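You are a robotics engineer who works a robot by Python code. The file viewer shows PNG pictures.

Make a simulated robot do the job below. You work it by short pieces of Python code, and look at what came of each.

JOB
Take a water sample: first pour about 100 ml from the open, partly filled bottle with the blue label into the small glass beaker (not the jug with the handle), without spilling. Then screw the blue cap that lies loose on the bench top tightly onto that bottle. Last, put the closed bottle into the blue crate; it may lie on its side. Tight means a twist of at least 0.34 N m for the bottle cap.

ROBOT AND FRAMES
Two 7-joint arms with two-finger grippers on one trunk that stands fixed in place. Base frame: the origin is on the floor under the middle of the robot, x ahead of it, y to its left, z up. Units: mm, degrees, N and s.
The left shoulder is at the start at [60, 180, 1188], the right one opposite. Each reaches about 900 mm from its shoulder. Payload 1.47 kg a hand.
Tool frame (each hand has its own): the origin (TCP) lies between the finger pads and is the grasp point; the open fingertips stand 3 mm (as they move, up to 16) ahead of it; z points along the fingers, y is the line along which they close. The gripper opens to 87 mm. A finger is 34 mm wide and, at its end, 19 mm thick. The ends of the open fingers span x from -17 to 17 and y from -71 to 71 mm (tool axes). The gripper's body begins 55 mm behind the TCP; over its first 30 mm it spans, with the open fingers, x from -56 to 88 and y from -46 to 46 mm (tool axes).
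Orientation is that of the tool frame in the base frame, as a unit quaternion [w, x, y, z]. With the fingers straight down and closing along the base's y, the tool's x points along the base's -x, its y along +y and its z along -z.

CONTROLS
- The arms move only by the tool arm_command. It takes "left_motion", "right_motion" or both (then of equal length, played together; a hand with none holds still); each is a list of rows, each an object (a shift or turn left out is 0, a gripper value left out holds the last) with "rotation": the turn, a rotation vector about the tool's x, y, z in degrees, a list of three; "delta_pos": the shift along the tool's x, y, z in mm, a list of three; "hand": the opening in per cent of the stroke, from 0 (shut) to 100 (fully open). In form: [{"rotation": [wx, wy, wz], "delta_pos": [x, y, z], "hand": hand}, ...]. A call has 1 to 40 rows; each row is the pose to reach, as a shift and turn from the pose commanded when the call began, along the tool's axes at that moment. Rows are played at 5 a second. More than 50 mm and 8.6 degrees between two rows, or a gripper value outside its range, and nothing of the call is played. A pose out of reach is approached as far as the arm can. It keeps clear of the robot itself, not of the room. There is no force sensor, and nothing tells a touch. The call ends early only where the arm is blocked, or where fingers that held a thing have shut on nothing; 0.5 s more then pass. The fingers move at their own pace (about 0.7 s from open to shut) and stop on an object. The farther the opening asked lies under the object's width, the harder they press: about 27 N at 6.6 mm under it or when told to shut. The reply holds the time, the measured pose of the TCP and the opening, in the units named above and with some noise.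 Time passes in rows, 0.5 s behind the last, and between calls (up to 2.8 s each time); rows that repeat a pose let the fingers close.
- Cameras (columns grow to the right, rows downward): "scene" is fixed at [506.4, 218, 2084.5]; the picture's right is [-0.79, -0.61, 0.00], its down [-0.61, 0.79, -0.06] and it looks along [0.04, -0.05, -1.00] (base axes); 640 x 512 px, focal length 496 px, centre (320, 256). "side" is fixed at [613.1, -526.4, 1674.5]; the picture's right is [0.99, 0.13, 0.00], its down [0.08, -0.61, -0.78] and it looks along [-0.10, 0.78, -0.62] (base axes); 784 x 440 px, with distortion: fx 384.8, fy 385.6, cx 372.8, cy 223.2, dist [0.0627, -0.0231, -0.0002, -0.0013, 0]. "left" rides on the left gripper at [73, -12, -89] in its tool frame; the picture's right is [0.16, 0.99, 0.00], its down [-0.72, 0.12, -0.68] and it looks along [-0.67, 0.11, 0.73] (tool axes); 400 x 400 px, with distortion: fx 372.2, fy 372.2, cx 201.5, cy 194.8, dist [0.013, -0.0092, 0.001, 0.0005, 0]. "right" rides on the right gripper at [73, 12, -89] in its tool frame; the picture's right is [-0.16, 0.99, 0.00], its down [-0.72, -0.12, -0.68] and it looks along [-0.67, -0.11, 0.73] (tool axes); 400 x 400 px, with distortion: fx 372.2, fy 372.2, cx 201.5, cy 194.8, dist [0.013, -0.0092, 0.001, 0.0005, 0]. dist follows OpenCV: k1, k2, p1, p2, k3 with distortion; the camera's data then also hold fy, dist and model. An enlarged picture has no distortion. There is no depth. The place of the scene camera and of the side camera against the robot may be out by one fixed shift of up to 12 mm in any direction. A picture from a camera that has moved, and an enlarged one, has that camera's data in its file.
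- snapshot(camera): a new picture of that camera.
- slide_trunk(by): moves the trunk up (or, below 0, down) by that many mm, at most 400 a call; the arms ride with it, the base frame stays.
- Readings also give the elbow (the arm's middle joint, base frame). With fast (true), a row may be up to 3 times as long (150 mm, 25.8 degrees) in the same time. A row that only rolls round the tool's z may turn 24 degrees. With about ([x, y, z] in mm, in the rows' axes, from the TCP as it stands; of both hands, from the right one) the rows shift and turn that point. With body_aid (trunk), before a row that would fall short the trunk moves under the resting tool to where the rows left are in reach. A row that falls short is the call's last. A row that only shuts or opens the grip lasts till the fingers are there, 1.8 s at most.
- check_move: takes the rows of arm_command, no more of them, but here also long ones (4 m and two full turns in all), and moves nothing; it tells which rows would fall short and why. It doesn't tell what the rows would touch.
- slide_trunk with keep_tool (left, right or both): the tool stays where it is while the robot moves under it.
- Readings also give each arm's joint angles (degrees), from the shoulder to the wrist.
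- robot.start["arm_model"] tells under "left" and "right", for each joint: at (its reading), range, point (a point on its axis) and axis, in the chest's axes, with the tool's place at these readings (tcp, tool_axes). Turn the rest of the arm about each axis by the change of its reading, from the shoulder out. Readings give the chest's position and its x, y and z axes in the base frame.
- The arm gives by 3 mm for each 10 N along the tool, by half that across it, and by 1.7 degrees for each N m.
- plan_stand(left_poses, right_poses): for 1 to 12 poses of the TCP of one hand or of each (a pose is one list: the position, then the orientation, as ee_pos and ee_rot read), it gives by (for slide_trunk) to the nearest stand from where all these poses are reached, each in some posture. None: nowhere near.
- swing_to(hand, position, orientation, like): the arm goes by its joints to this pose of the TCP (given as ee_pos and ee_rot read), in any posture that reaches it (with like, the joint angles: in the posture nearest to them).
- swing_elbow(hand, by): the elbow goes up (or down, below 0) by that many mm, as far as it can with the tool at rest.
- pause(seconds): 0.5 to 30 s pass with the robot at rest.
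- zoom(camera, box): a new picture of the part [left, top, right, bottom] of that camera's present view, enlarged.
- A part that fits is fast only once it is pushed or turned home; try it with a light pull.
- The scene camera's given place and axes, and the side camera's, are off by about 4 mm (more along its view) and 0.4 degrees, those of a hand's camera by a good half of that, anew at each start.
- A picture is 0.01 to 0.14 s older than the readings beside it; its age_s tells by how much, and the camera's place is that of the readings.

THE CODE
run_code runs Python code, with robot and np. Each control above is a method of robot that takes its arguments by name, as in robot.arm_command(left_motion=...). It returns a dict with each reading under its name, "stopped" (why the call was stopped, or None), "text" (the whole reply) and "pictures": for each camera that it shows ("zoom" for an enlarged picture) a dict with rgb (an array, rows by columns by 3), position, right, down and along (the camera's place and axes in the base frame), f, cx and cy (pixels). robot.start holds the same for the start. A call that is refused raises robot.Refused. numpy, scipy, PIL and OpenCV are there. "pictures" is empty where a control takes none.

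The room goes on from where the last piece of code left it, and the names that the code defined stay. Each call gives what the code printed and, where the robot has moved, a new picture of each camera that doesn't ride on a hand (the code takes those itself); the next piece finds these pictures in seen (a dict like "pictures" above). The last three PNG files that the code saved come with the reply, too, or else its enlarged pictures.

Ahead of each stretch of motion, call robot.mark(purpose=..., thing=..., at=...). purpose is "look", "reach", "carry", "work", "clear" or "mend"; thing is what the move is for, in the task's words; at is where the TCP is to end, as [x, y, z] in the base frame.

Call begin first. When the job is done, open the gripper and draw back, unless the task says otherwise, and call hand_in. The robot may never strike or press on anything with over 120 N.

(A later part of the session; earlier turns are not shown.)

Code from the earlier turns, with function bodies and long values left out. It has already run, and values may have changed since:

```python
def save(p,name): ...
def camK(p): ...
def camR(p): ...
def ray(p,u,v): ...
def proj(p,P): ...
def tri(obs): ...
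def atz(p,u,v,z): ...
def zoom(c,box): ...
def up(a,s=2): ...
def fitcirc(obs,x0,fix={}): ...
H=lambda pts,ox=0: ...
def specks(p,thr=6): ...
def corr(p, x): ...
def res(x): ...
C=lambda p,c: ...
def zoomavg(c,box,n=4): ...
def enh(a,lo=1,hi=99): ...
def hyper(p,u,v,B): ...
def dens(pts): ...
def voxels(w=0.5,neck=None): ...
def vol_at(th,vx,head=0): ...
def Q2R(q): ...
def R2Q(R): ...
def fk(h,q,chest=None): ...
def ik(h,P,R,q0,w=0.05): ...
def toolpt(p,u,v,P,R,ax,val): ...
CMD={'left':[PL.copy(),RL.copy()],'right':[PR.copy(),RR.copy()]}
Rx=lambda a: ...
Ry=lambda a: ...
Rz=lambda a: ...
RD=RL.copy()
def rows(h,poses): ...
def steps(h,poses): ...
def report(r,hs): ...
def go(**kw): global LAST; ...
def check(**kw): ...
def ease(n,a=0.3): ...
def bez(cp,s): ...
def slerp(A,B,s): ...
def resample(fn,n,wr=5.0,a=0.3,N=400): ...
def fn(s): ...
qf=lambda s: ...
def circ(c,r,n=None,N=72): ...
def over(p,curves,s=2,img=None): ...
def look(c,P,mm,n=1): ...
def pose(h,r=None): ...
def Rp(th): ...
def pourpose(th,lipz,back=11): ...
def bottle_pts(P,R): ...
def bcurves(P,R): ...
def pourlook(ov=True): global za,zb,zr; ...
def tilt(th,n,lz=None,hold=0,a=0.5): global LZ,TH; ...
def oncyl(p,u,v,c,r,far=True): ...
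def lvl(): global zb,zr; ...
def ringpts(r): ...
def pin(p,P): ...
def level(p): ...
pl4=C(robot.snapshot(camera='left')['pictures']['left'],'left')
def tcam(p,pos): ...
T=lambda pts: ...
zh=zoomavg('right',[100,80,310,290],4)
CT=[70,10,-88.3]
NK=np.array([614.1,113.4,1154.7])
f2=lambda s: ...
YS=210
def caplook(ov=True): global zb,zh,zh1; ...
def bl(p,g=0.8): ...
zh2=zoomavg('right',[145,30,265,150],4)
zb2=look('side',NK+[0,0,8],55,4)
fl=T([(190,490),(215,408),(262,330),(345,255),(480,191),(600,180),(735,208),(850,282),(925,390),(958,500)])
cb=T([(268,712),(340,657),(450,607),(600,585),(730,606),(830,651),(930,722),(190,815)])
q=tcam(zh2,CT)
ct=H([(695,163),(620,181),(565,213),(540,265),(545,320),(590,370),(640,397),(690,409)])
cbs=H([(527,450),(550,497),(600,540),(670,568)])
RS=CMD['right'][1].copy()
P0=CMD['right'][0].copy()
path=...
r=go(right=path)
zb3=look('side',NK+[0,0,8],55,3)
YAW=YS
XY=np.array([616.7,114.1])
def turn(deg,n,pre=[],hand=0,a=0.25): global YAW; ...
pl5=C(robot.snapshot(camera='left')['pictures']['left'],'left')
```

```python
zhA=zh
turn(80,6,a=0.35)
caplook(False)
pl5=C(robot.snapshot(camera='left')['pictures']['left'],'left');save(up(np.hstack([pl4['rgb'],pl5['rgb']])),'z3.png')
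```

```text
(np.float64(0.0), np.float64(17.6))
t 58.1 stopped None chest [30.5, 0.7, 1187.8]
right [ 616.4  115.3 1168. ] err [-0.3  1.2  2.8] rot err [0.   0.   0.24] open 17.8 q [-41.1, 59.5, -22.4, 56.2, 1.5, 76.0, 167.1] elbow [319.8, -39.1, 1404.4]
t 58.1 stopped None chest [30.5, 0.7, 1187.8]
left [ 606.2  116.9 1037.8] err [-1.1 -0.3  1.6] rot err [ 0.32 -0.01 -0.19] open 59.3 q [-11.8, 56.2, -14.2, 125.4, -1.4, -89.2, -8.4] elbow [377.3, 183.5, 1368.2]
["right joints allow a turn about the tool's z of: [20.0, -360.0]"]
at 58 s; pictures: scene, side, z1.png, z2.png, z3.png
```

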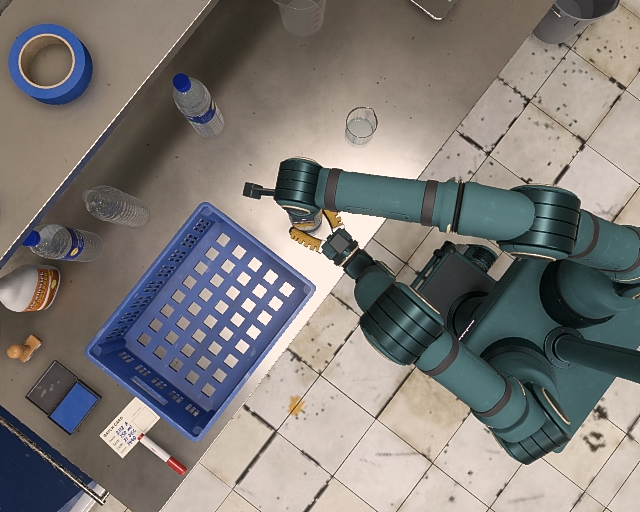

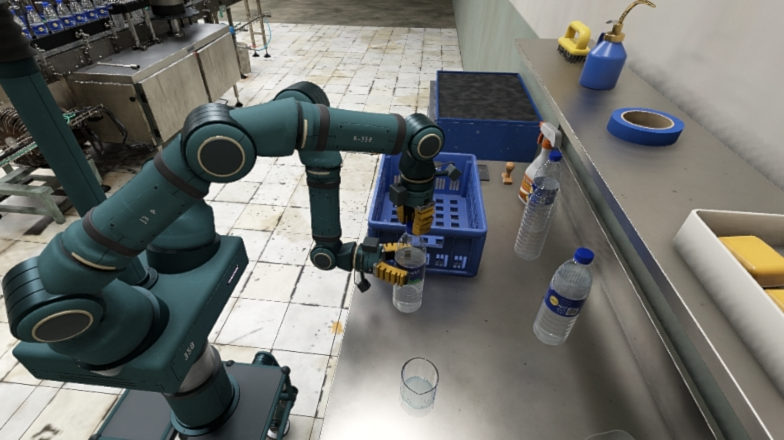

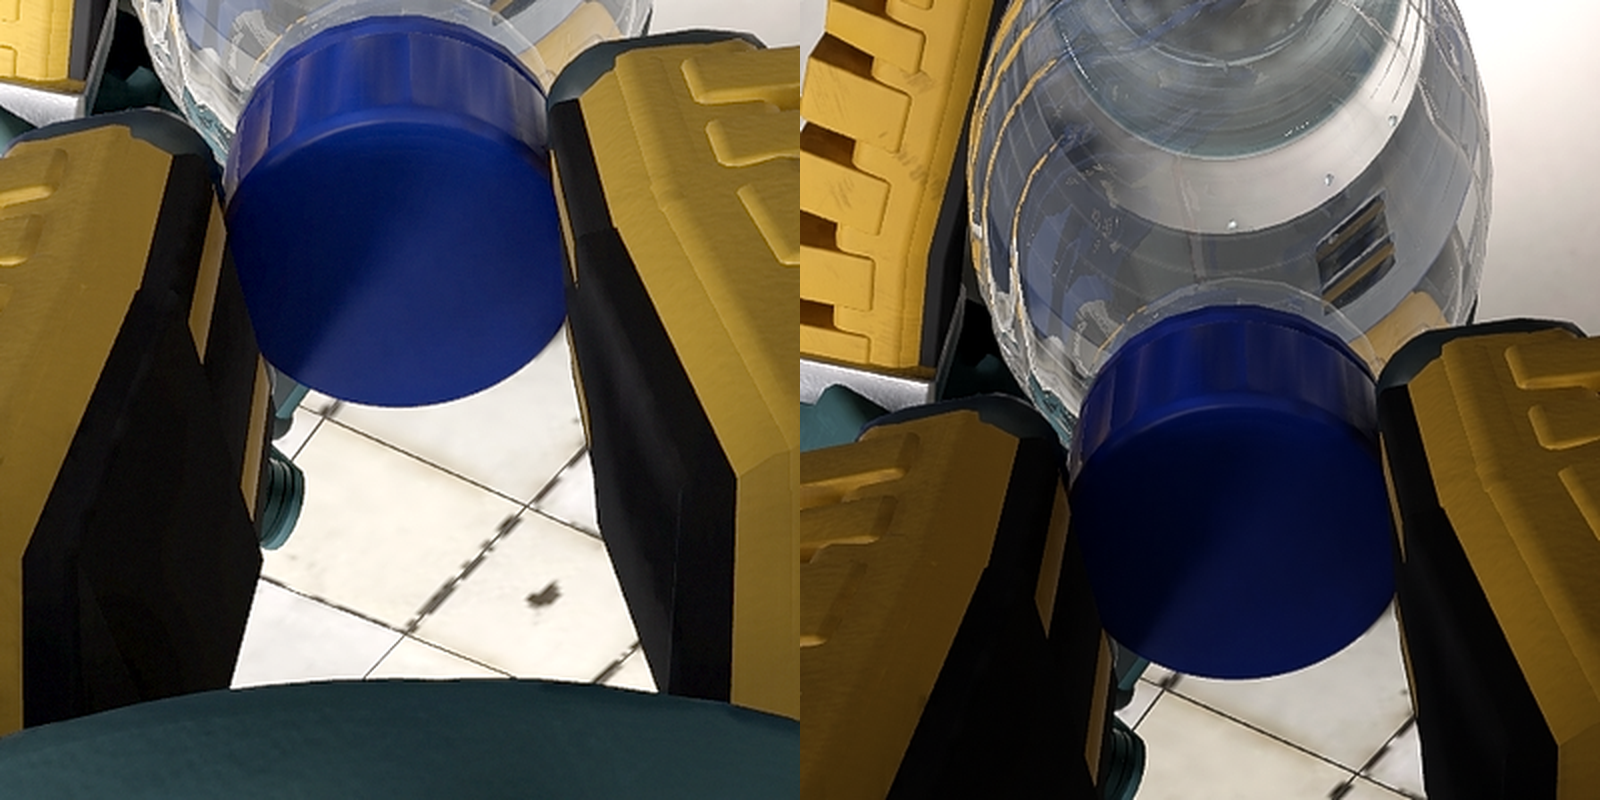

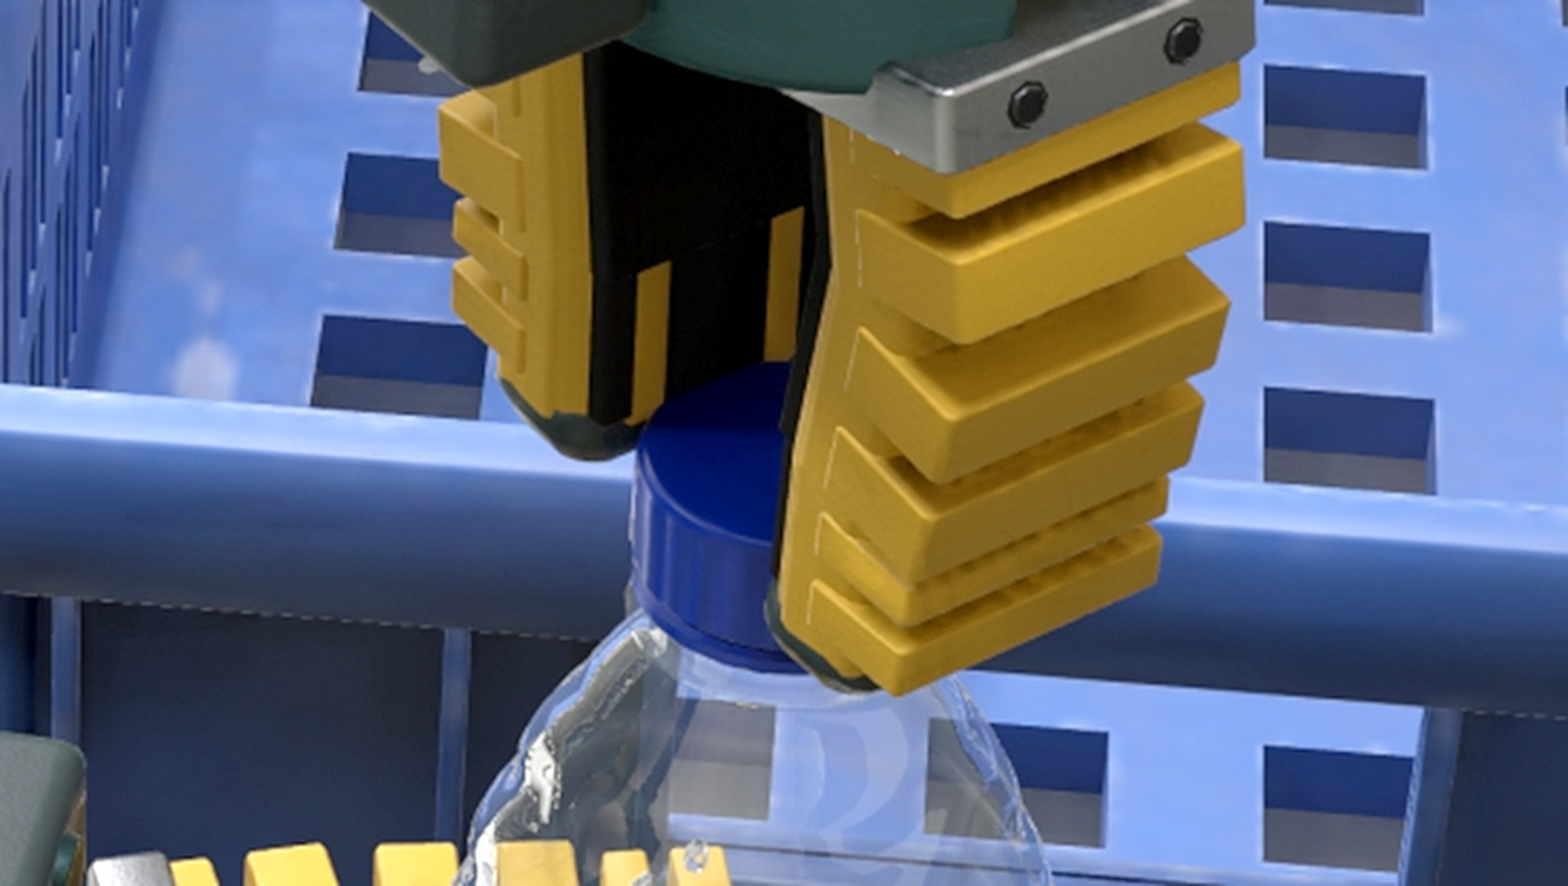

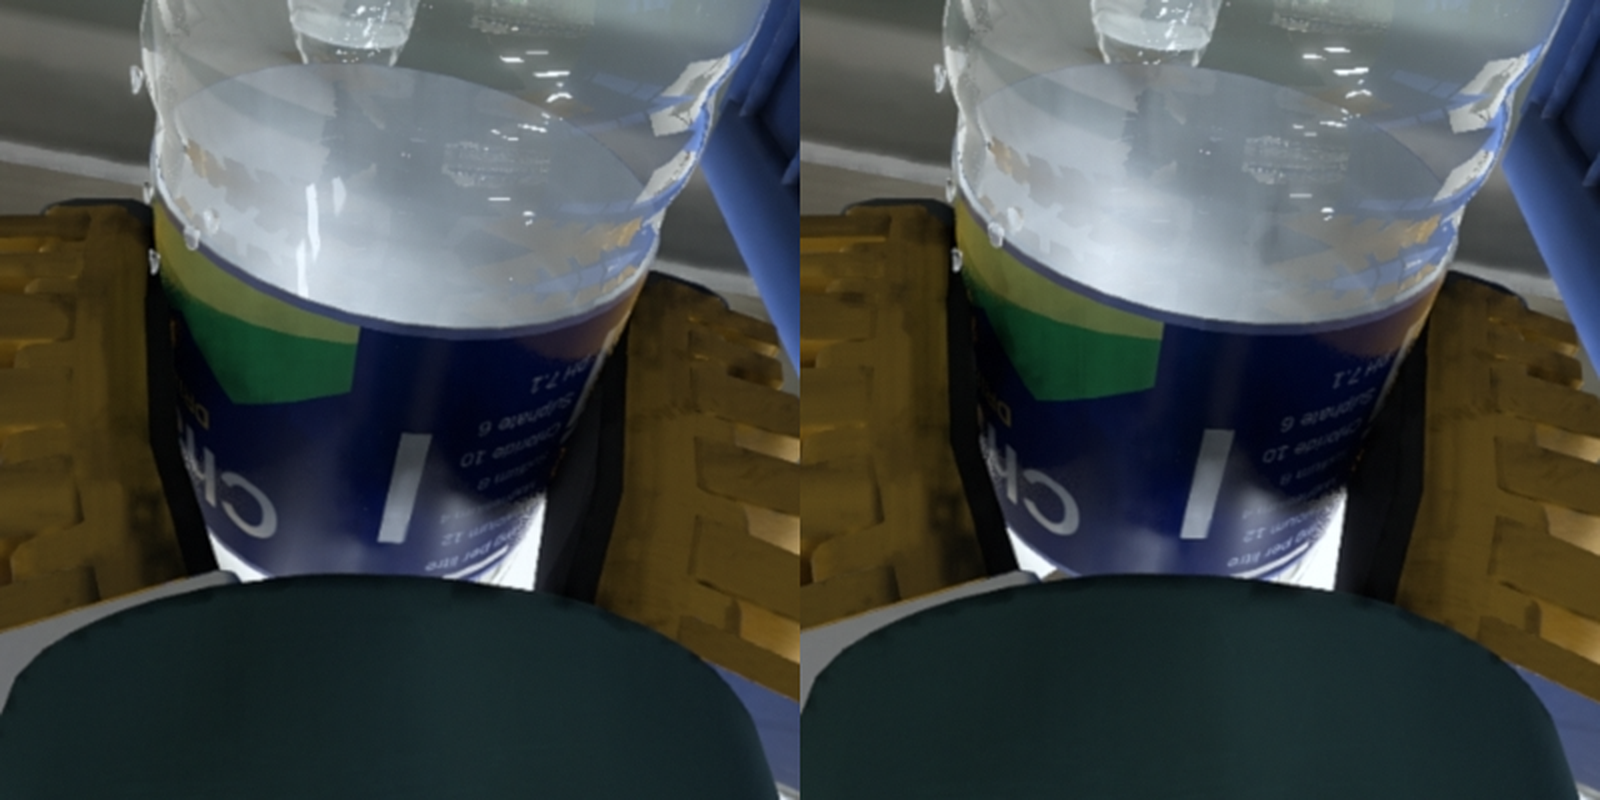

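```python
zb4=look('side',NK+[0,0,-5],50,4);save(up(enh(zb4['rgb'].astype(float)**0.6)),'z1.png')
zb5=look('side',[945.3,67.5,1149],50,4);save(up(enh(zb5['rgb'].astype(float)**0.6)),'z2.png')
```

```text
at 58 s; pictures: z1.png, z2.png
```

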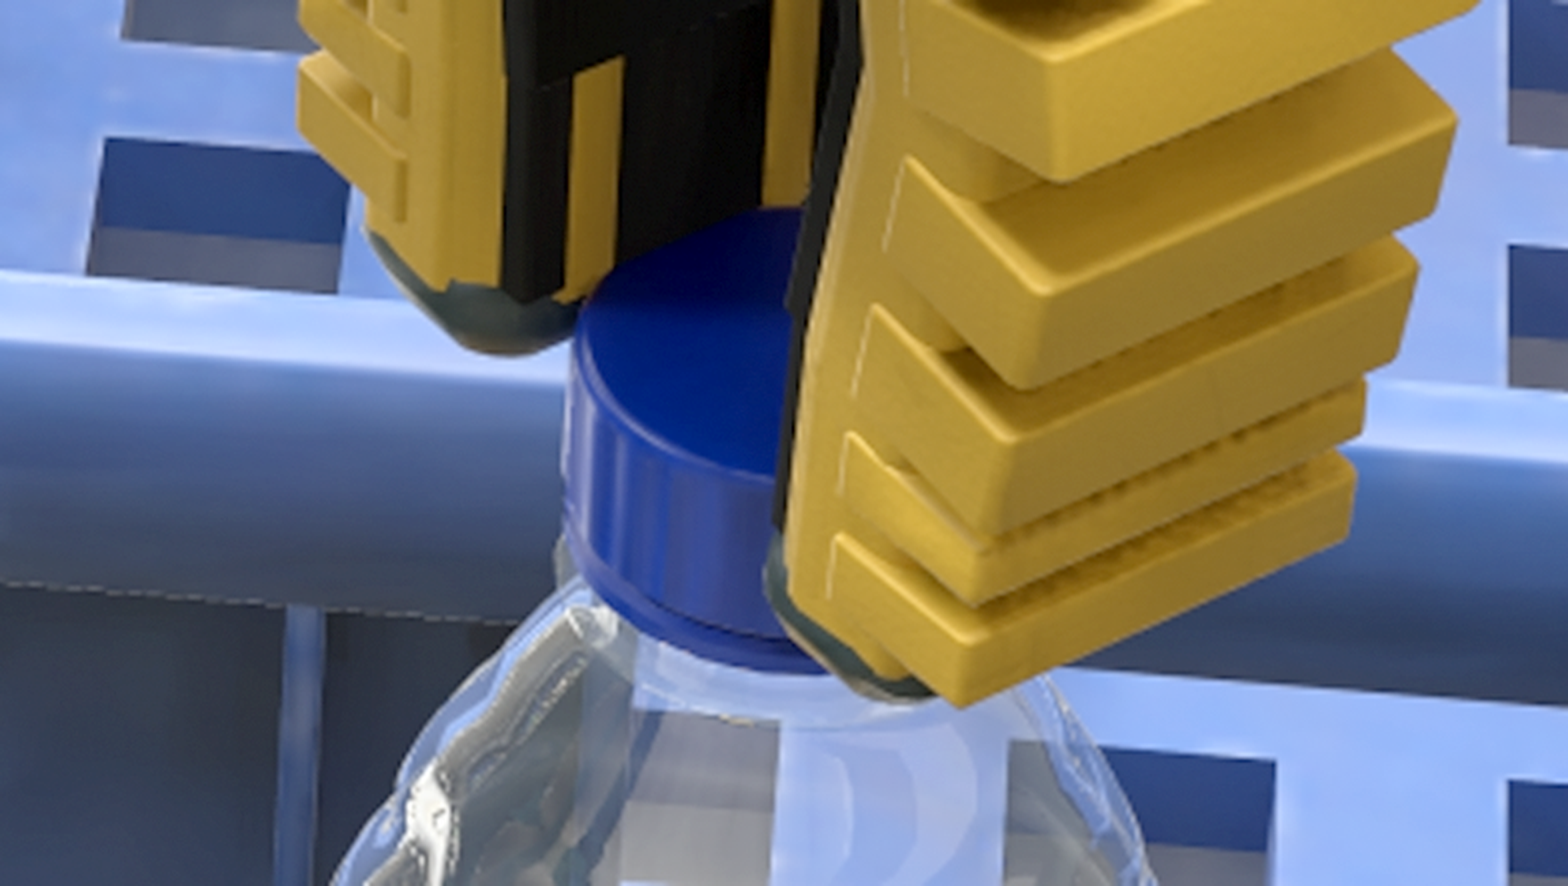

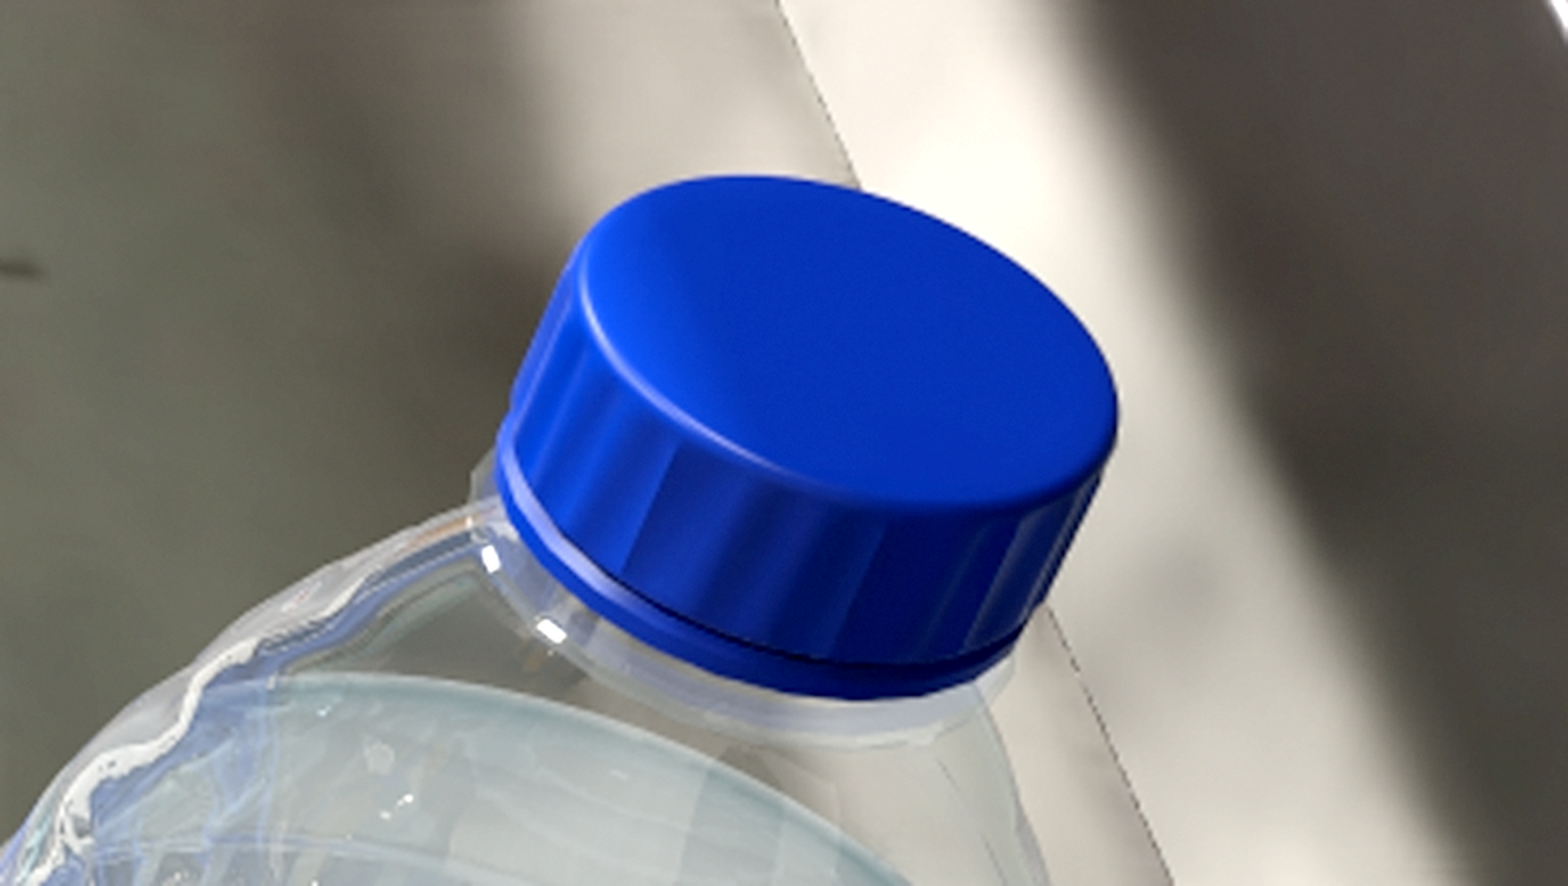

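```python
P0=CMD['right'][0].copy();P1=np.r_[XY+[-0.5,0],1162.]
path=[(P0,Rz(YAW)@RD,52)]+[(P0,Rz(YAW+234*s)@RD,52) for s in ease(13,0.2)]+[(P1,Rz(YAW+240)@RD,46),(P1,Rz(YAW+240)@RD,0)]
print(steps('right',path));r=go(right=path);YAW+=240;report(r,['left'])
BX=[140,80,275,160]
ref=zoomavg('right',BX,2);refL=robot.snapshot(camera='left')['pictures']['left']
turn(130,10,a=0.3)
now=zoomavg('right',BX,2);nowL=robot.snapshot(camera='left')['pictures']['left']
save(up(np.hstack([bl(ref),bl(now)])),'z1.png');save(up(np.hstack([refL['rgb'],nowL['rgb']])),'z2.png')
zb6=look('side',NK+[0,0,-5],50,3);save(up(enh(zb6['rgb'].astype(float)**0.6)),'z3.png')
```

```text
(np.float64(3.2), np.float64(21.0))
t 62.6 stopped None chest [30.4, 0.8, 1188.1]
right [ 615.2  115.4 1164.6] err [-1.   1.3  2.6] rot err [ 0.42 -0.21 -0.02] open 20.4 q [-20.3, 59.3, 23.6, 57.4, -36.8, 80.7, -54.2] elbow [364.8, -110.8, 1379.7]
t 62.6 stopped None chest [30.4, 0.8, 1188.1]
left [ 606.3  117.2 1037.9] err [-1.  -0.   1.7] rot err [ 0.16 -0.09  0.14] open 59.3 q [-11.7, 56.3, -14.2, 125.3, -1.3, -89.4, -8.4] elbow [377.3, 183.5, 1368.2]
(np.float64(0.0), np.float64(16.5))
t 65.3 stopped None chest [30.0, 0.6, 1188.3]
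right [ 616.5  115.7 1165.2] err [0.3 1.6 3.2] rot err [ 0.24 -0.89  0.57] open 19.4 q [-31.1, 57.3, -0.2, 57.6, -17.8, 75.6, 66.3] elbow [341.4, -76.0, 1399.2]
t 65.3 stopped None chest [30.0, 0.6, 1188.3]
left [ 603.4  117.2 1037.1] err [-3.9 -0.   0.9] rot err [-0.01 -0.32 -0.84] open 52.2 q [-11.7, 56.4, -14.3, 125.7, -2.2, -89.9, -8.1] elbow [378.4, 187.8, 1369.2]
["right joints allow a turn about the tool's z of: [130.0, -250.0]"]
at 65 s; pictures: scene, side, z1.png, z2.png, z3.png
```

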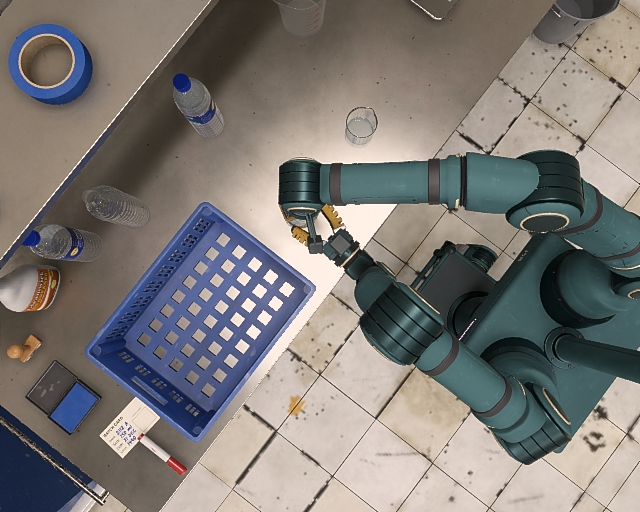

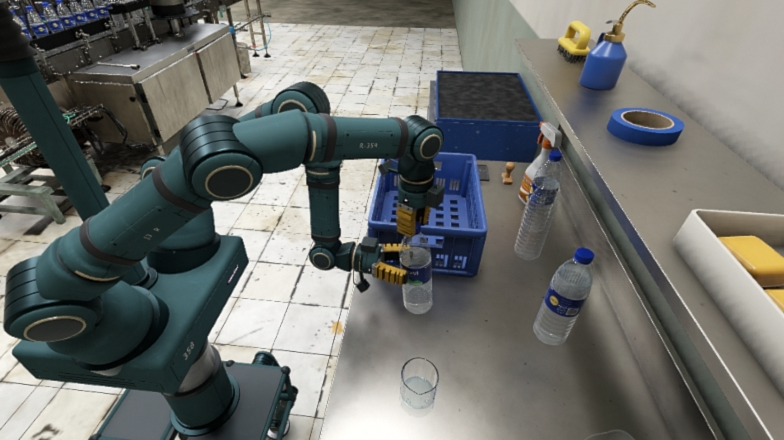

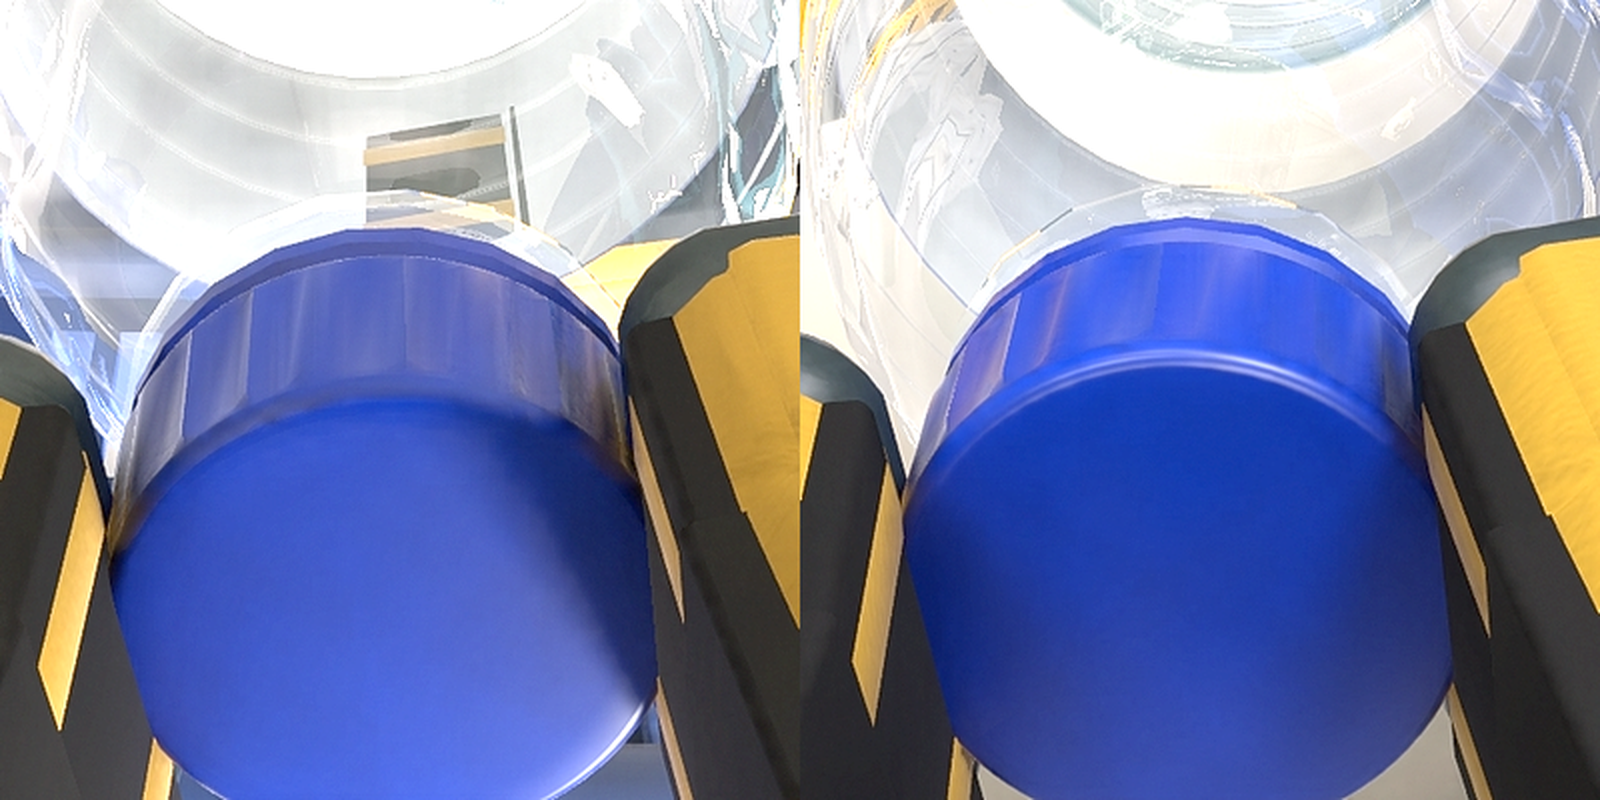

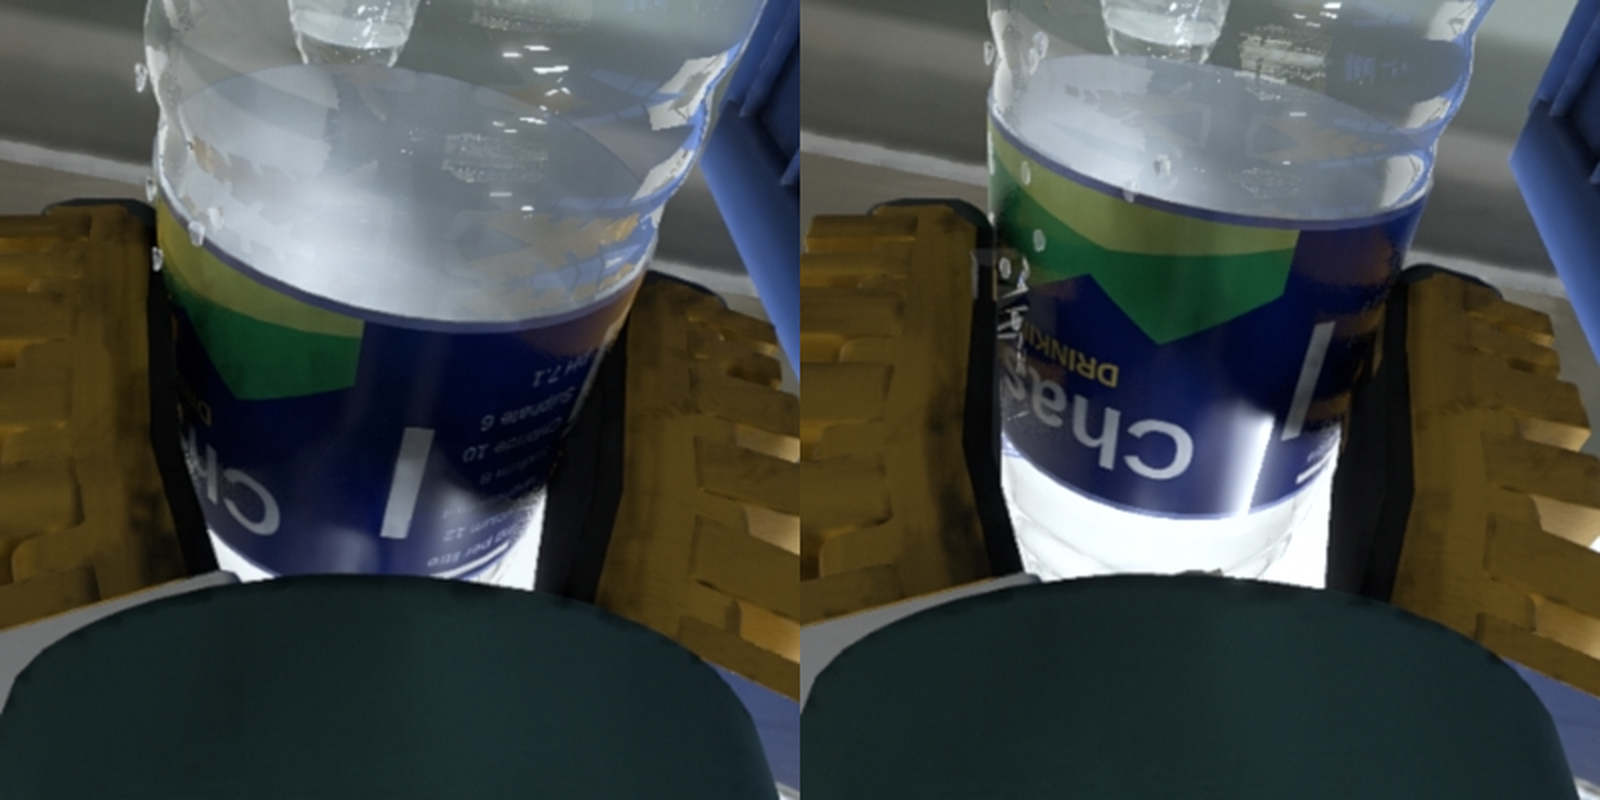

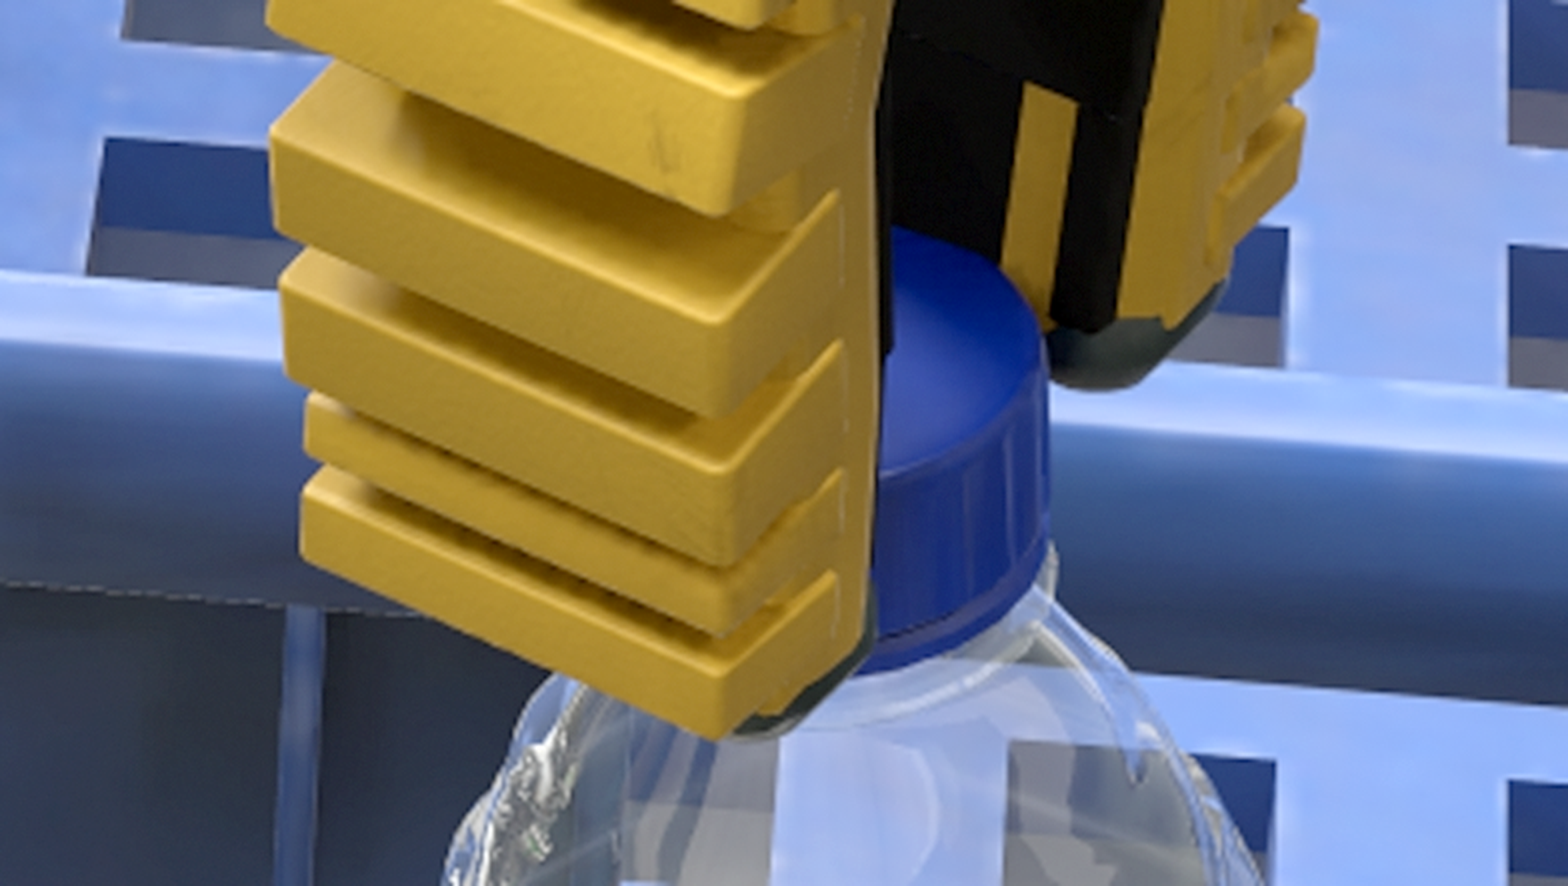

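```python
zb=look('side',[630,113,1020],260,2);za=look('scene',[630,113,1000],170,2)
save(up(zb['rgb']),'z1.png');save(up(za['rgb']),'z2.png')
def snapavg(c,n=4):
    ps=[robot.snapshot(camera=c)['pictures'][c] for i in range(n)];p=dict(ps[0]);p['rgb']=np.mean([q['rgb'] for q in ps],0).round().astype(np.uint8);return C(p,c)
R_load=snapavg('right');L_load=snapavg('left')
save(up(np.hstack([L_load['rgb'],R_load['rgb']])),'z3.png')
```

```text
at 65 s; pictures: z1.png, z2.png, z3.png
```

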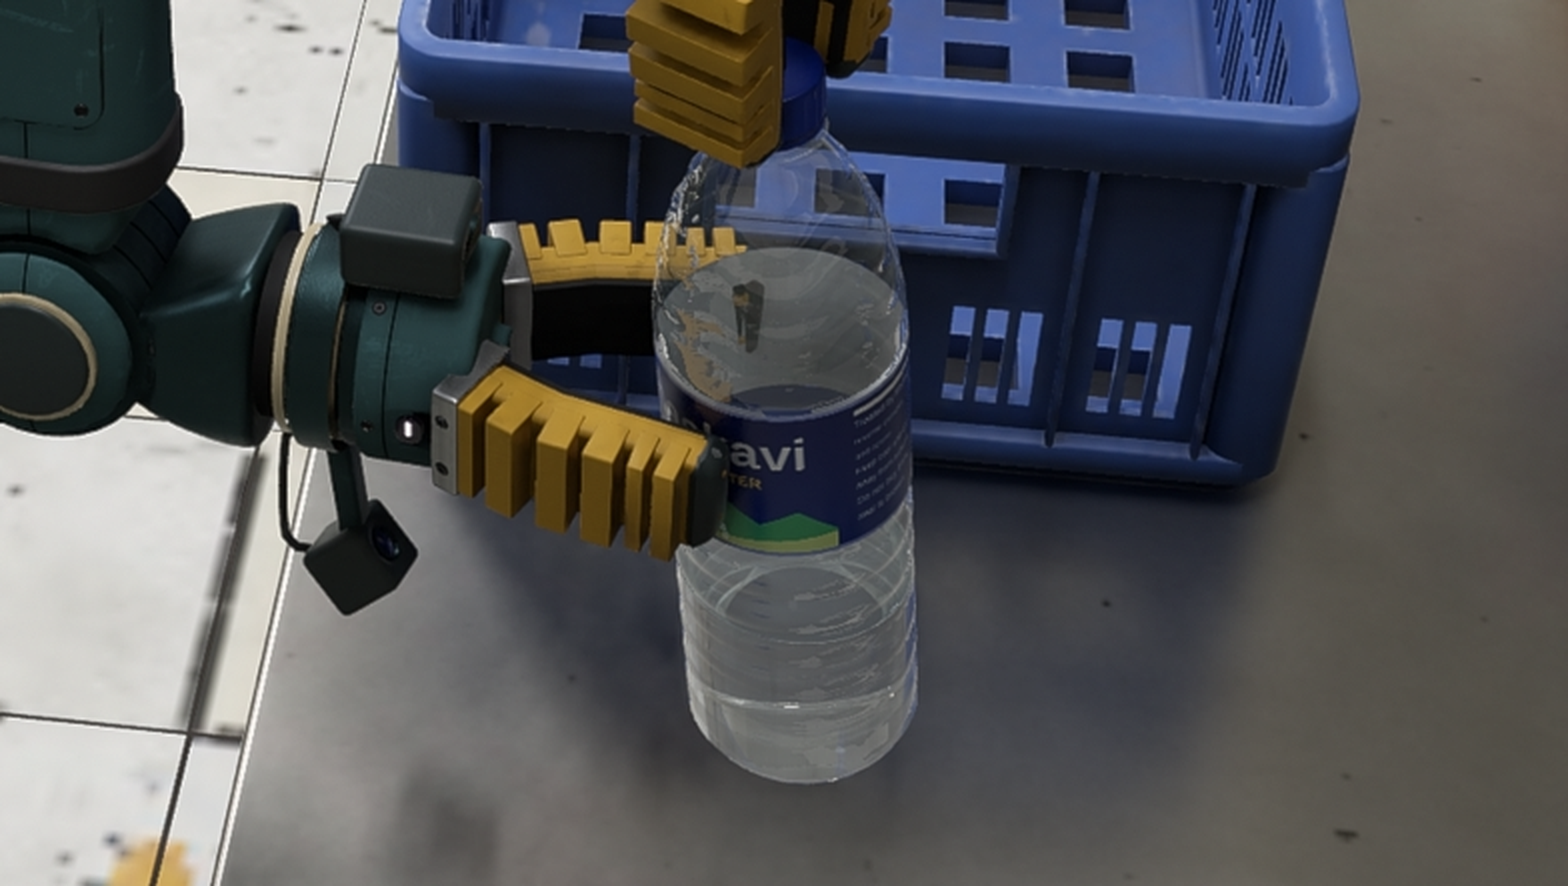

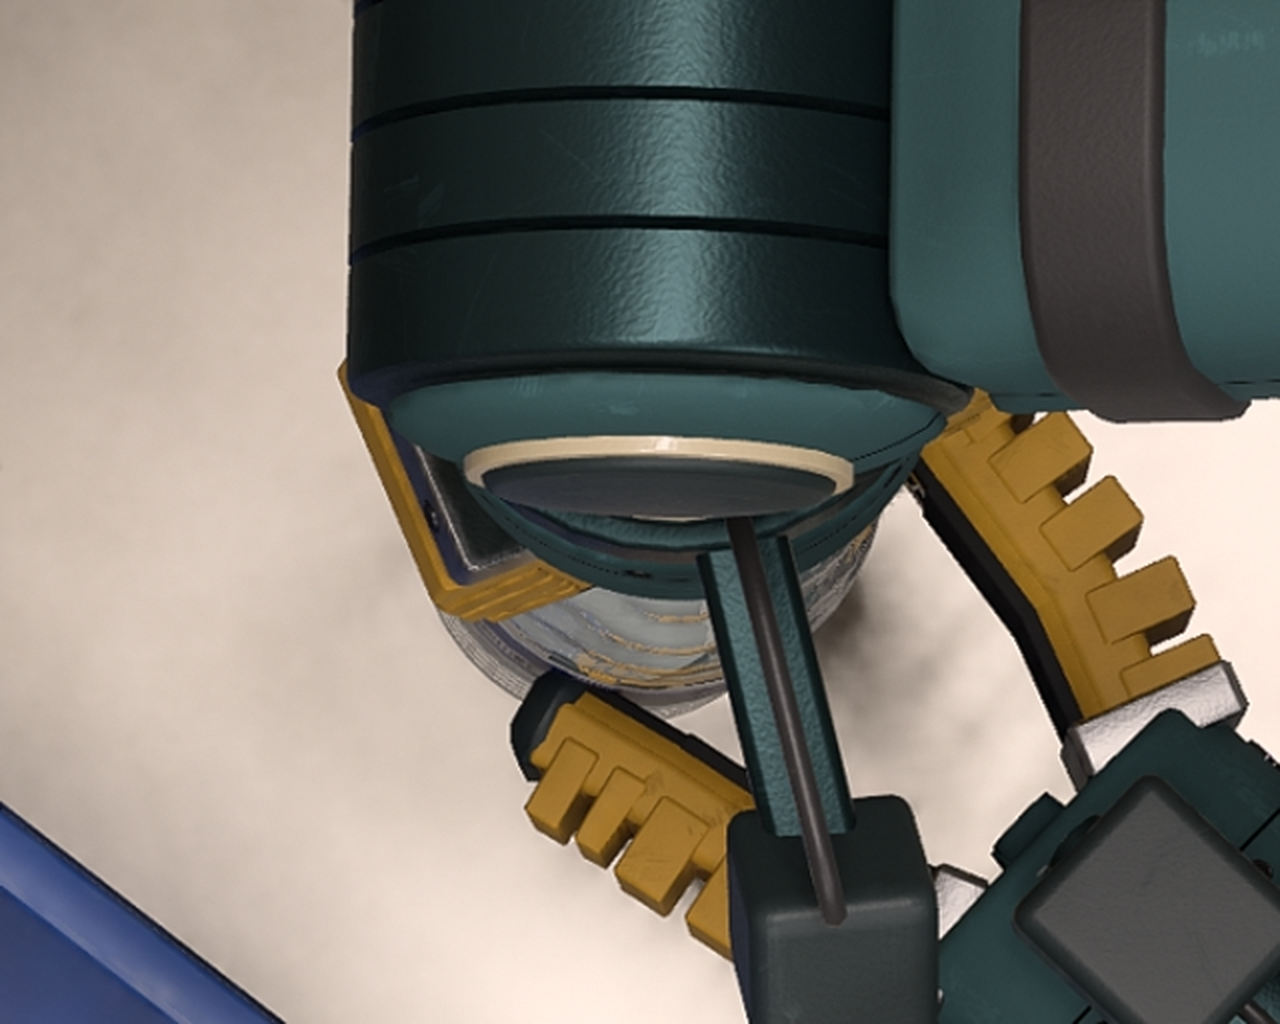

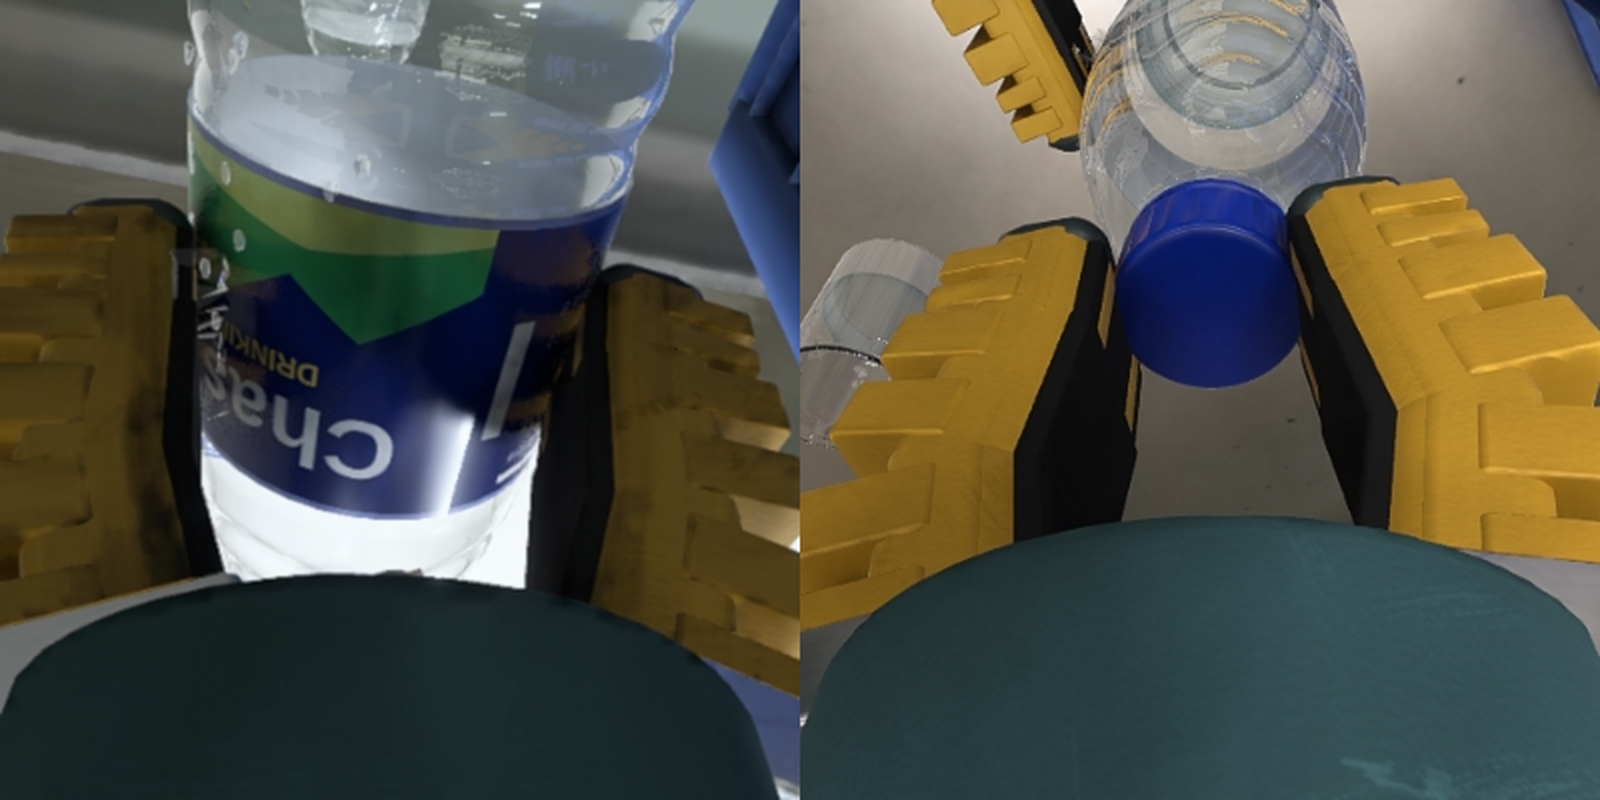

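```python
bs=H([(688,700),(700,735),(740,768),(810,782),(870,768),(905,735),(918,690)]);print('base',fitcirc([(zb,bs)],[640,110,912,35],{2:913}))
lt=H([(660,320),(700,268),(780,247),(860,270),(905,330),(870,395),(790,420),(710,400)]);print('label',fitcirc([(zb,lt)],[630,110,1064,35],{2:1064.5}))
RB=[[280,0,400,120],[0,100,100,200],[165,170,265,270],[0,0,100,100]]
ZL=[zoomavg('right',b,4) for b in RB]
robot.mark(purpose='mend',thing='bottle with the blue label',at=[float(v) for v in CMD['left'][0]+[25,-4,0]])
r=go(left=[(*CMD['left'],95)]);report(r,['right'])
ZU=[zoomavg('right',b,4) for b in RB]
save(np.vstack([np.hstack([enh(z['rgb']) for z in ZL]),np.hstack([enh(z['rgb']) for z in ZU])]),'z1.png')
zb=look('side',[630,113,1020],260,2);save(up(zb['rgb']),'z2.png')
R_un=snapavg('right');L_un=snapavg('left');save(up(np.hstack([L_un['rgb'],R_un['rgb']])),'z3.png')
```

```text
base (array([641.9, 113.1, 913. ,  36.3]), np.float64(0.97))
label (array([ 626.3,  113.3, 1064.5,   34.9]), np.float64(1.03))
t 65.8 stopped None chest [30.3, 0.7, 1188.3]
left [ 607.9  117.6 1036.7] err [0.6 0.4 0.5] rot err [-0.01 -0.24  0.3 ] open 83.6 q [-11.7, 56.6, -14.0, 125.1, -1.1, -89.8, -8.3] elbow [379.4, 186.6, 1369.8]
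t 65.8 stopped None chest [30.3, 0.7, 1188.3]
right [ 615.4  114.3 1166. ] err [-0.8  0.2  4. ] rot err [ 0.04 -0.72  0.09] open 19.4 q [-31.2, 57.2, -0.3, 57.8, -17.7, 75.6, 66.9] elbow [339.3, -78.7, 1400.6]
at 66 s; pictures: scene, side, z1.png, z2.png, z3.png
```

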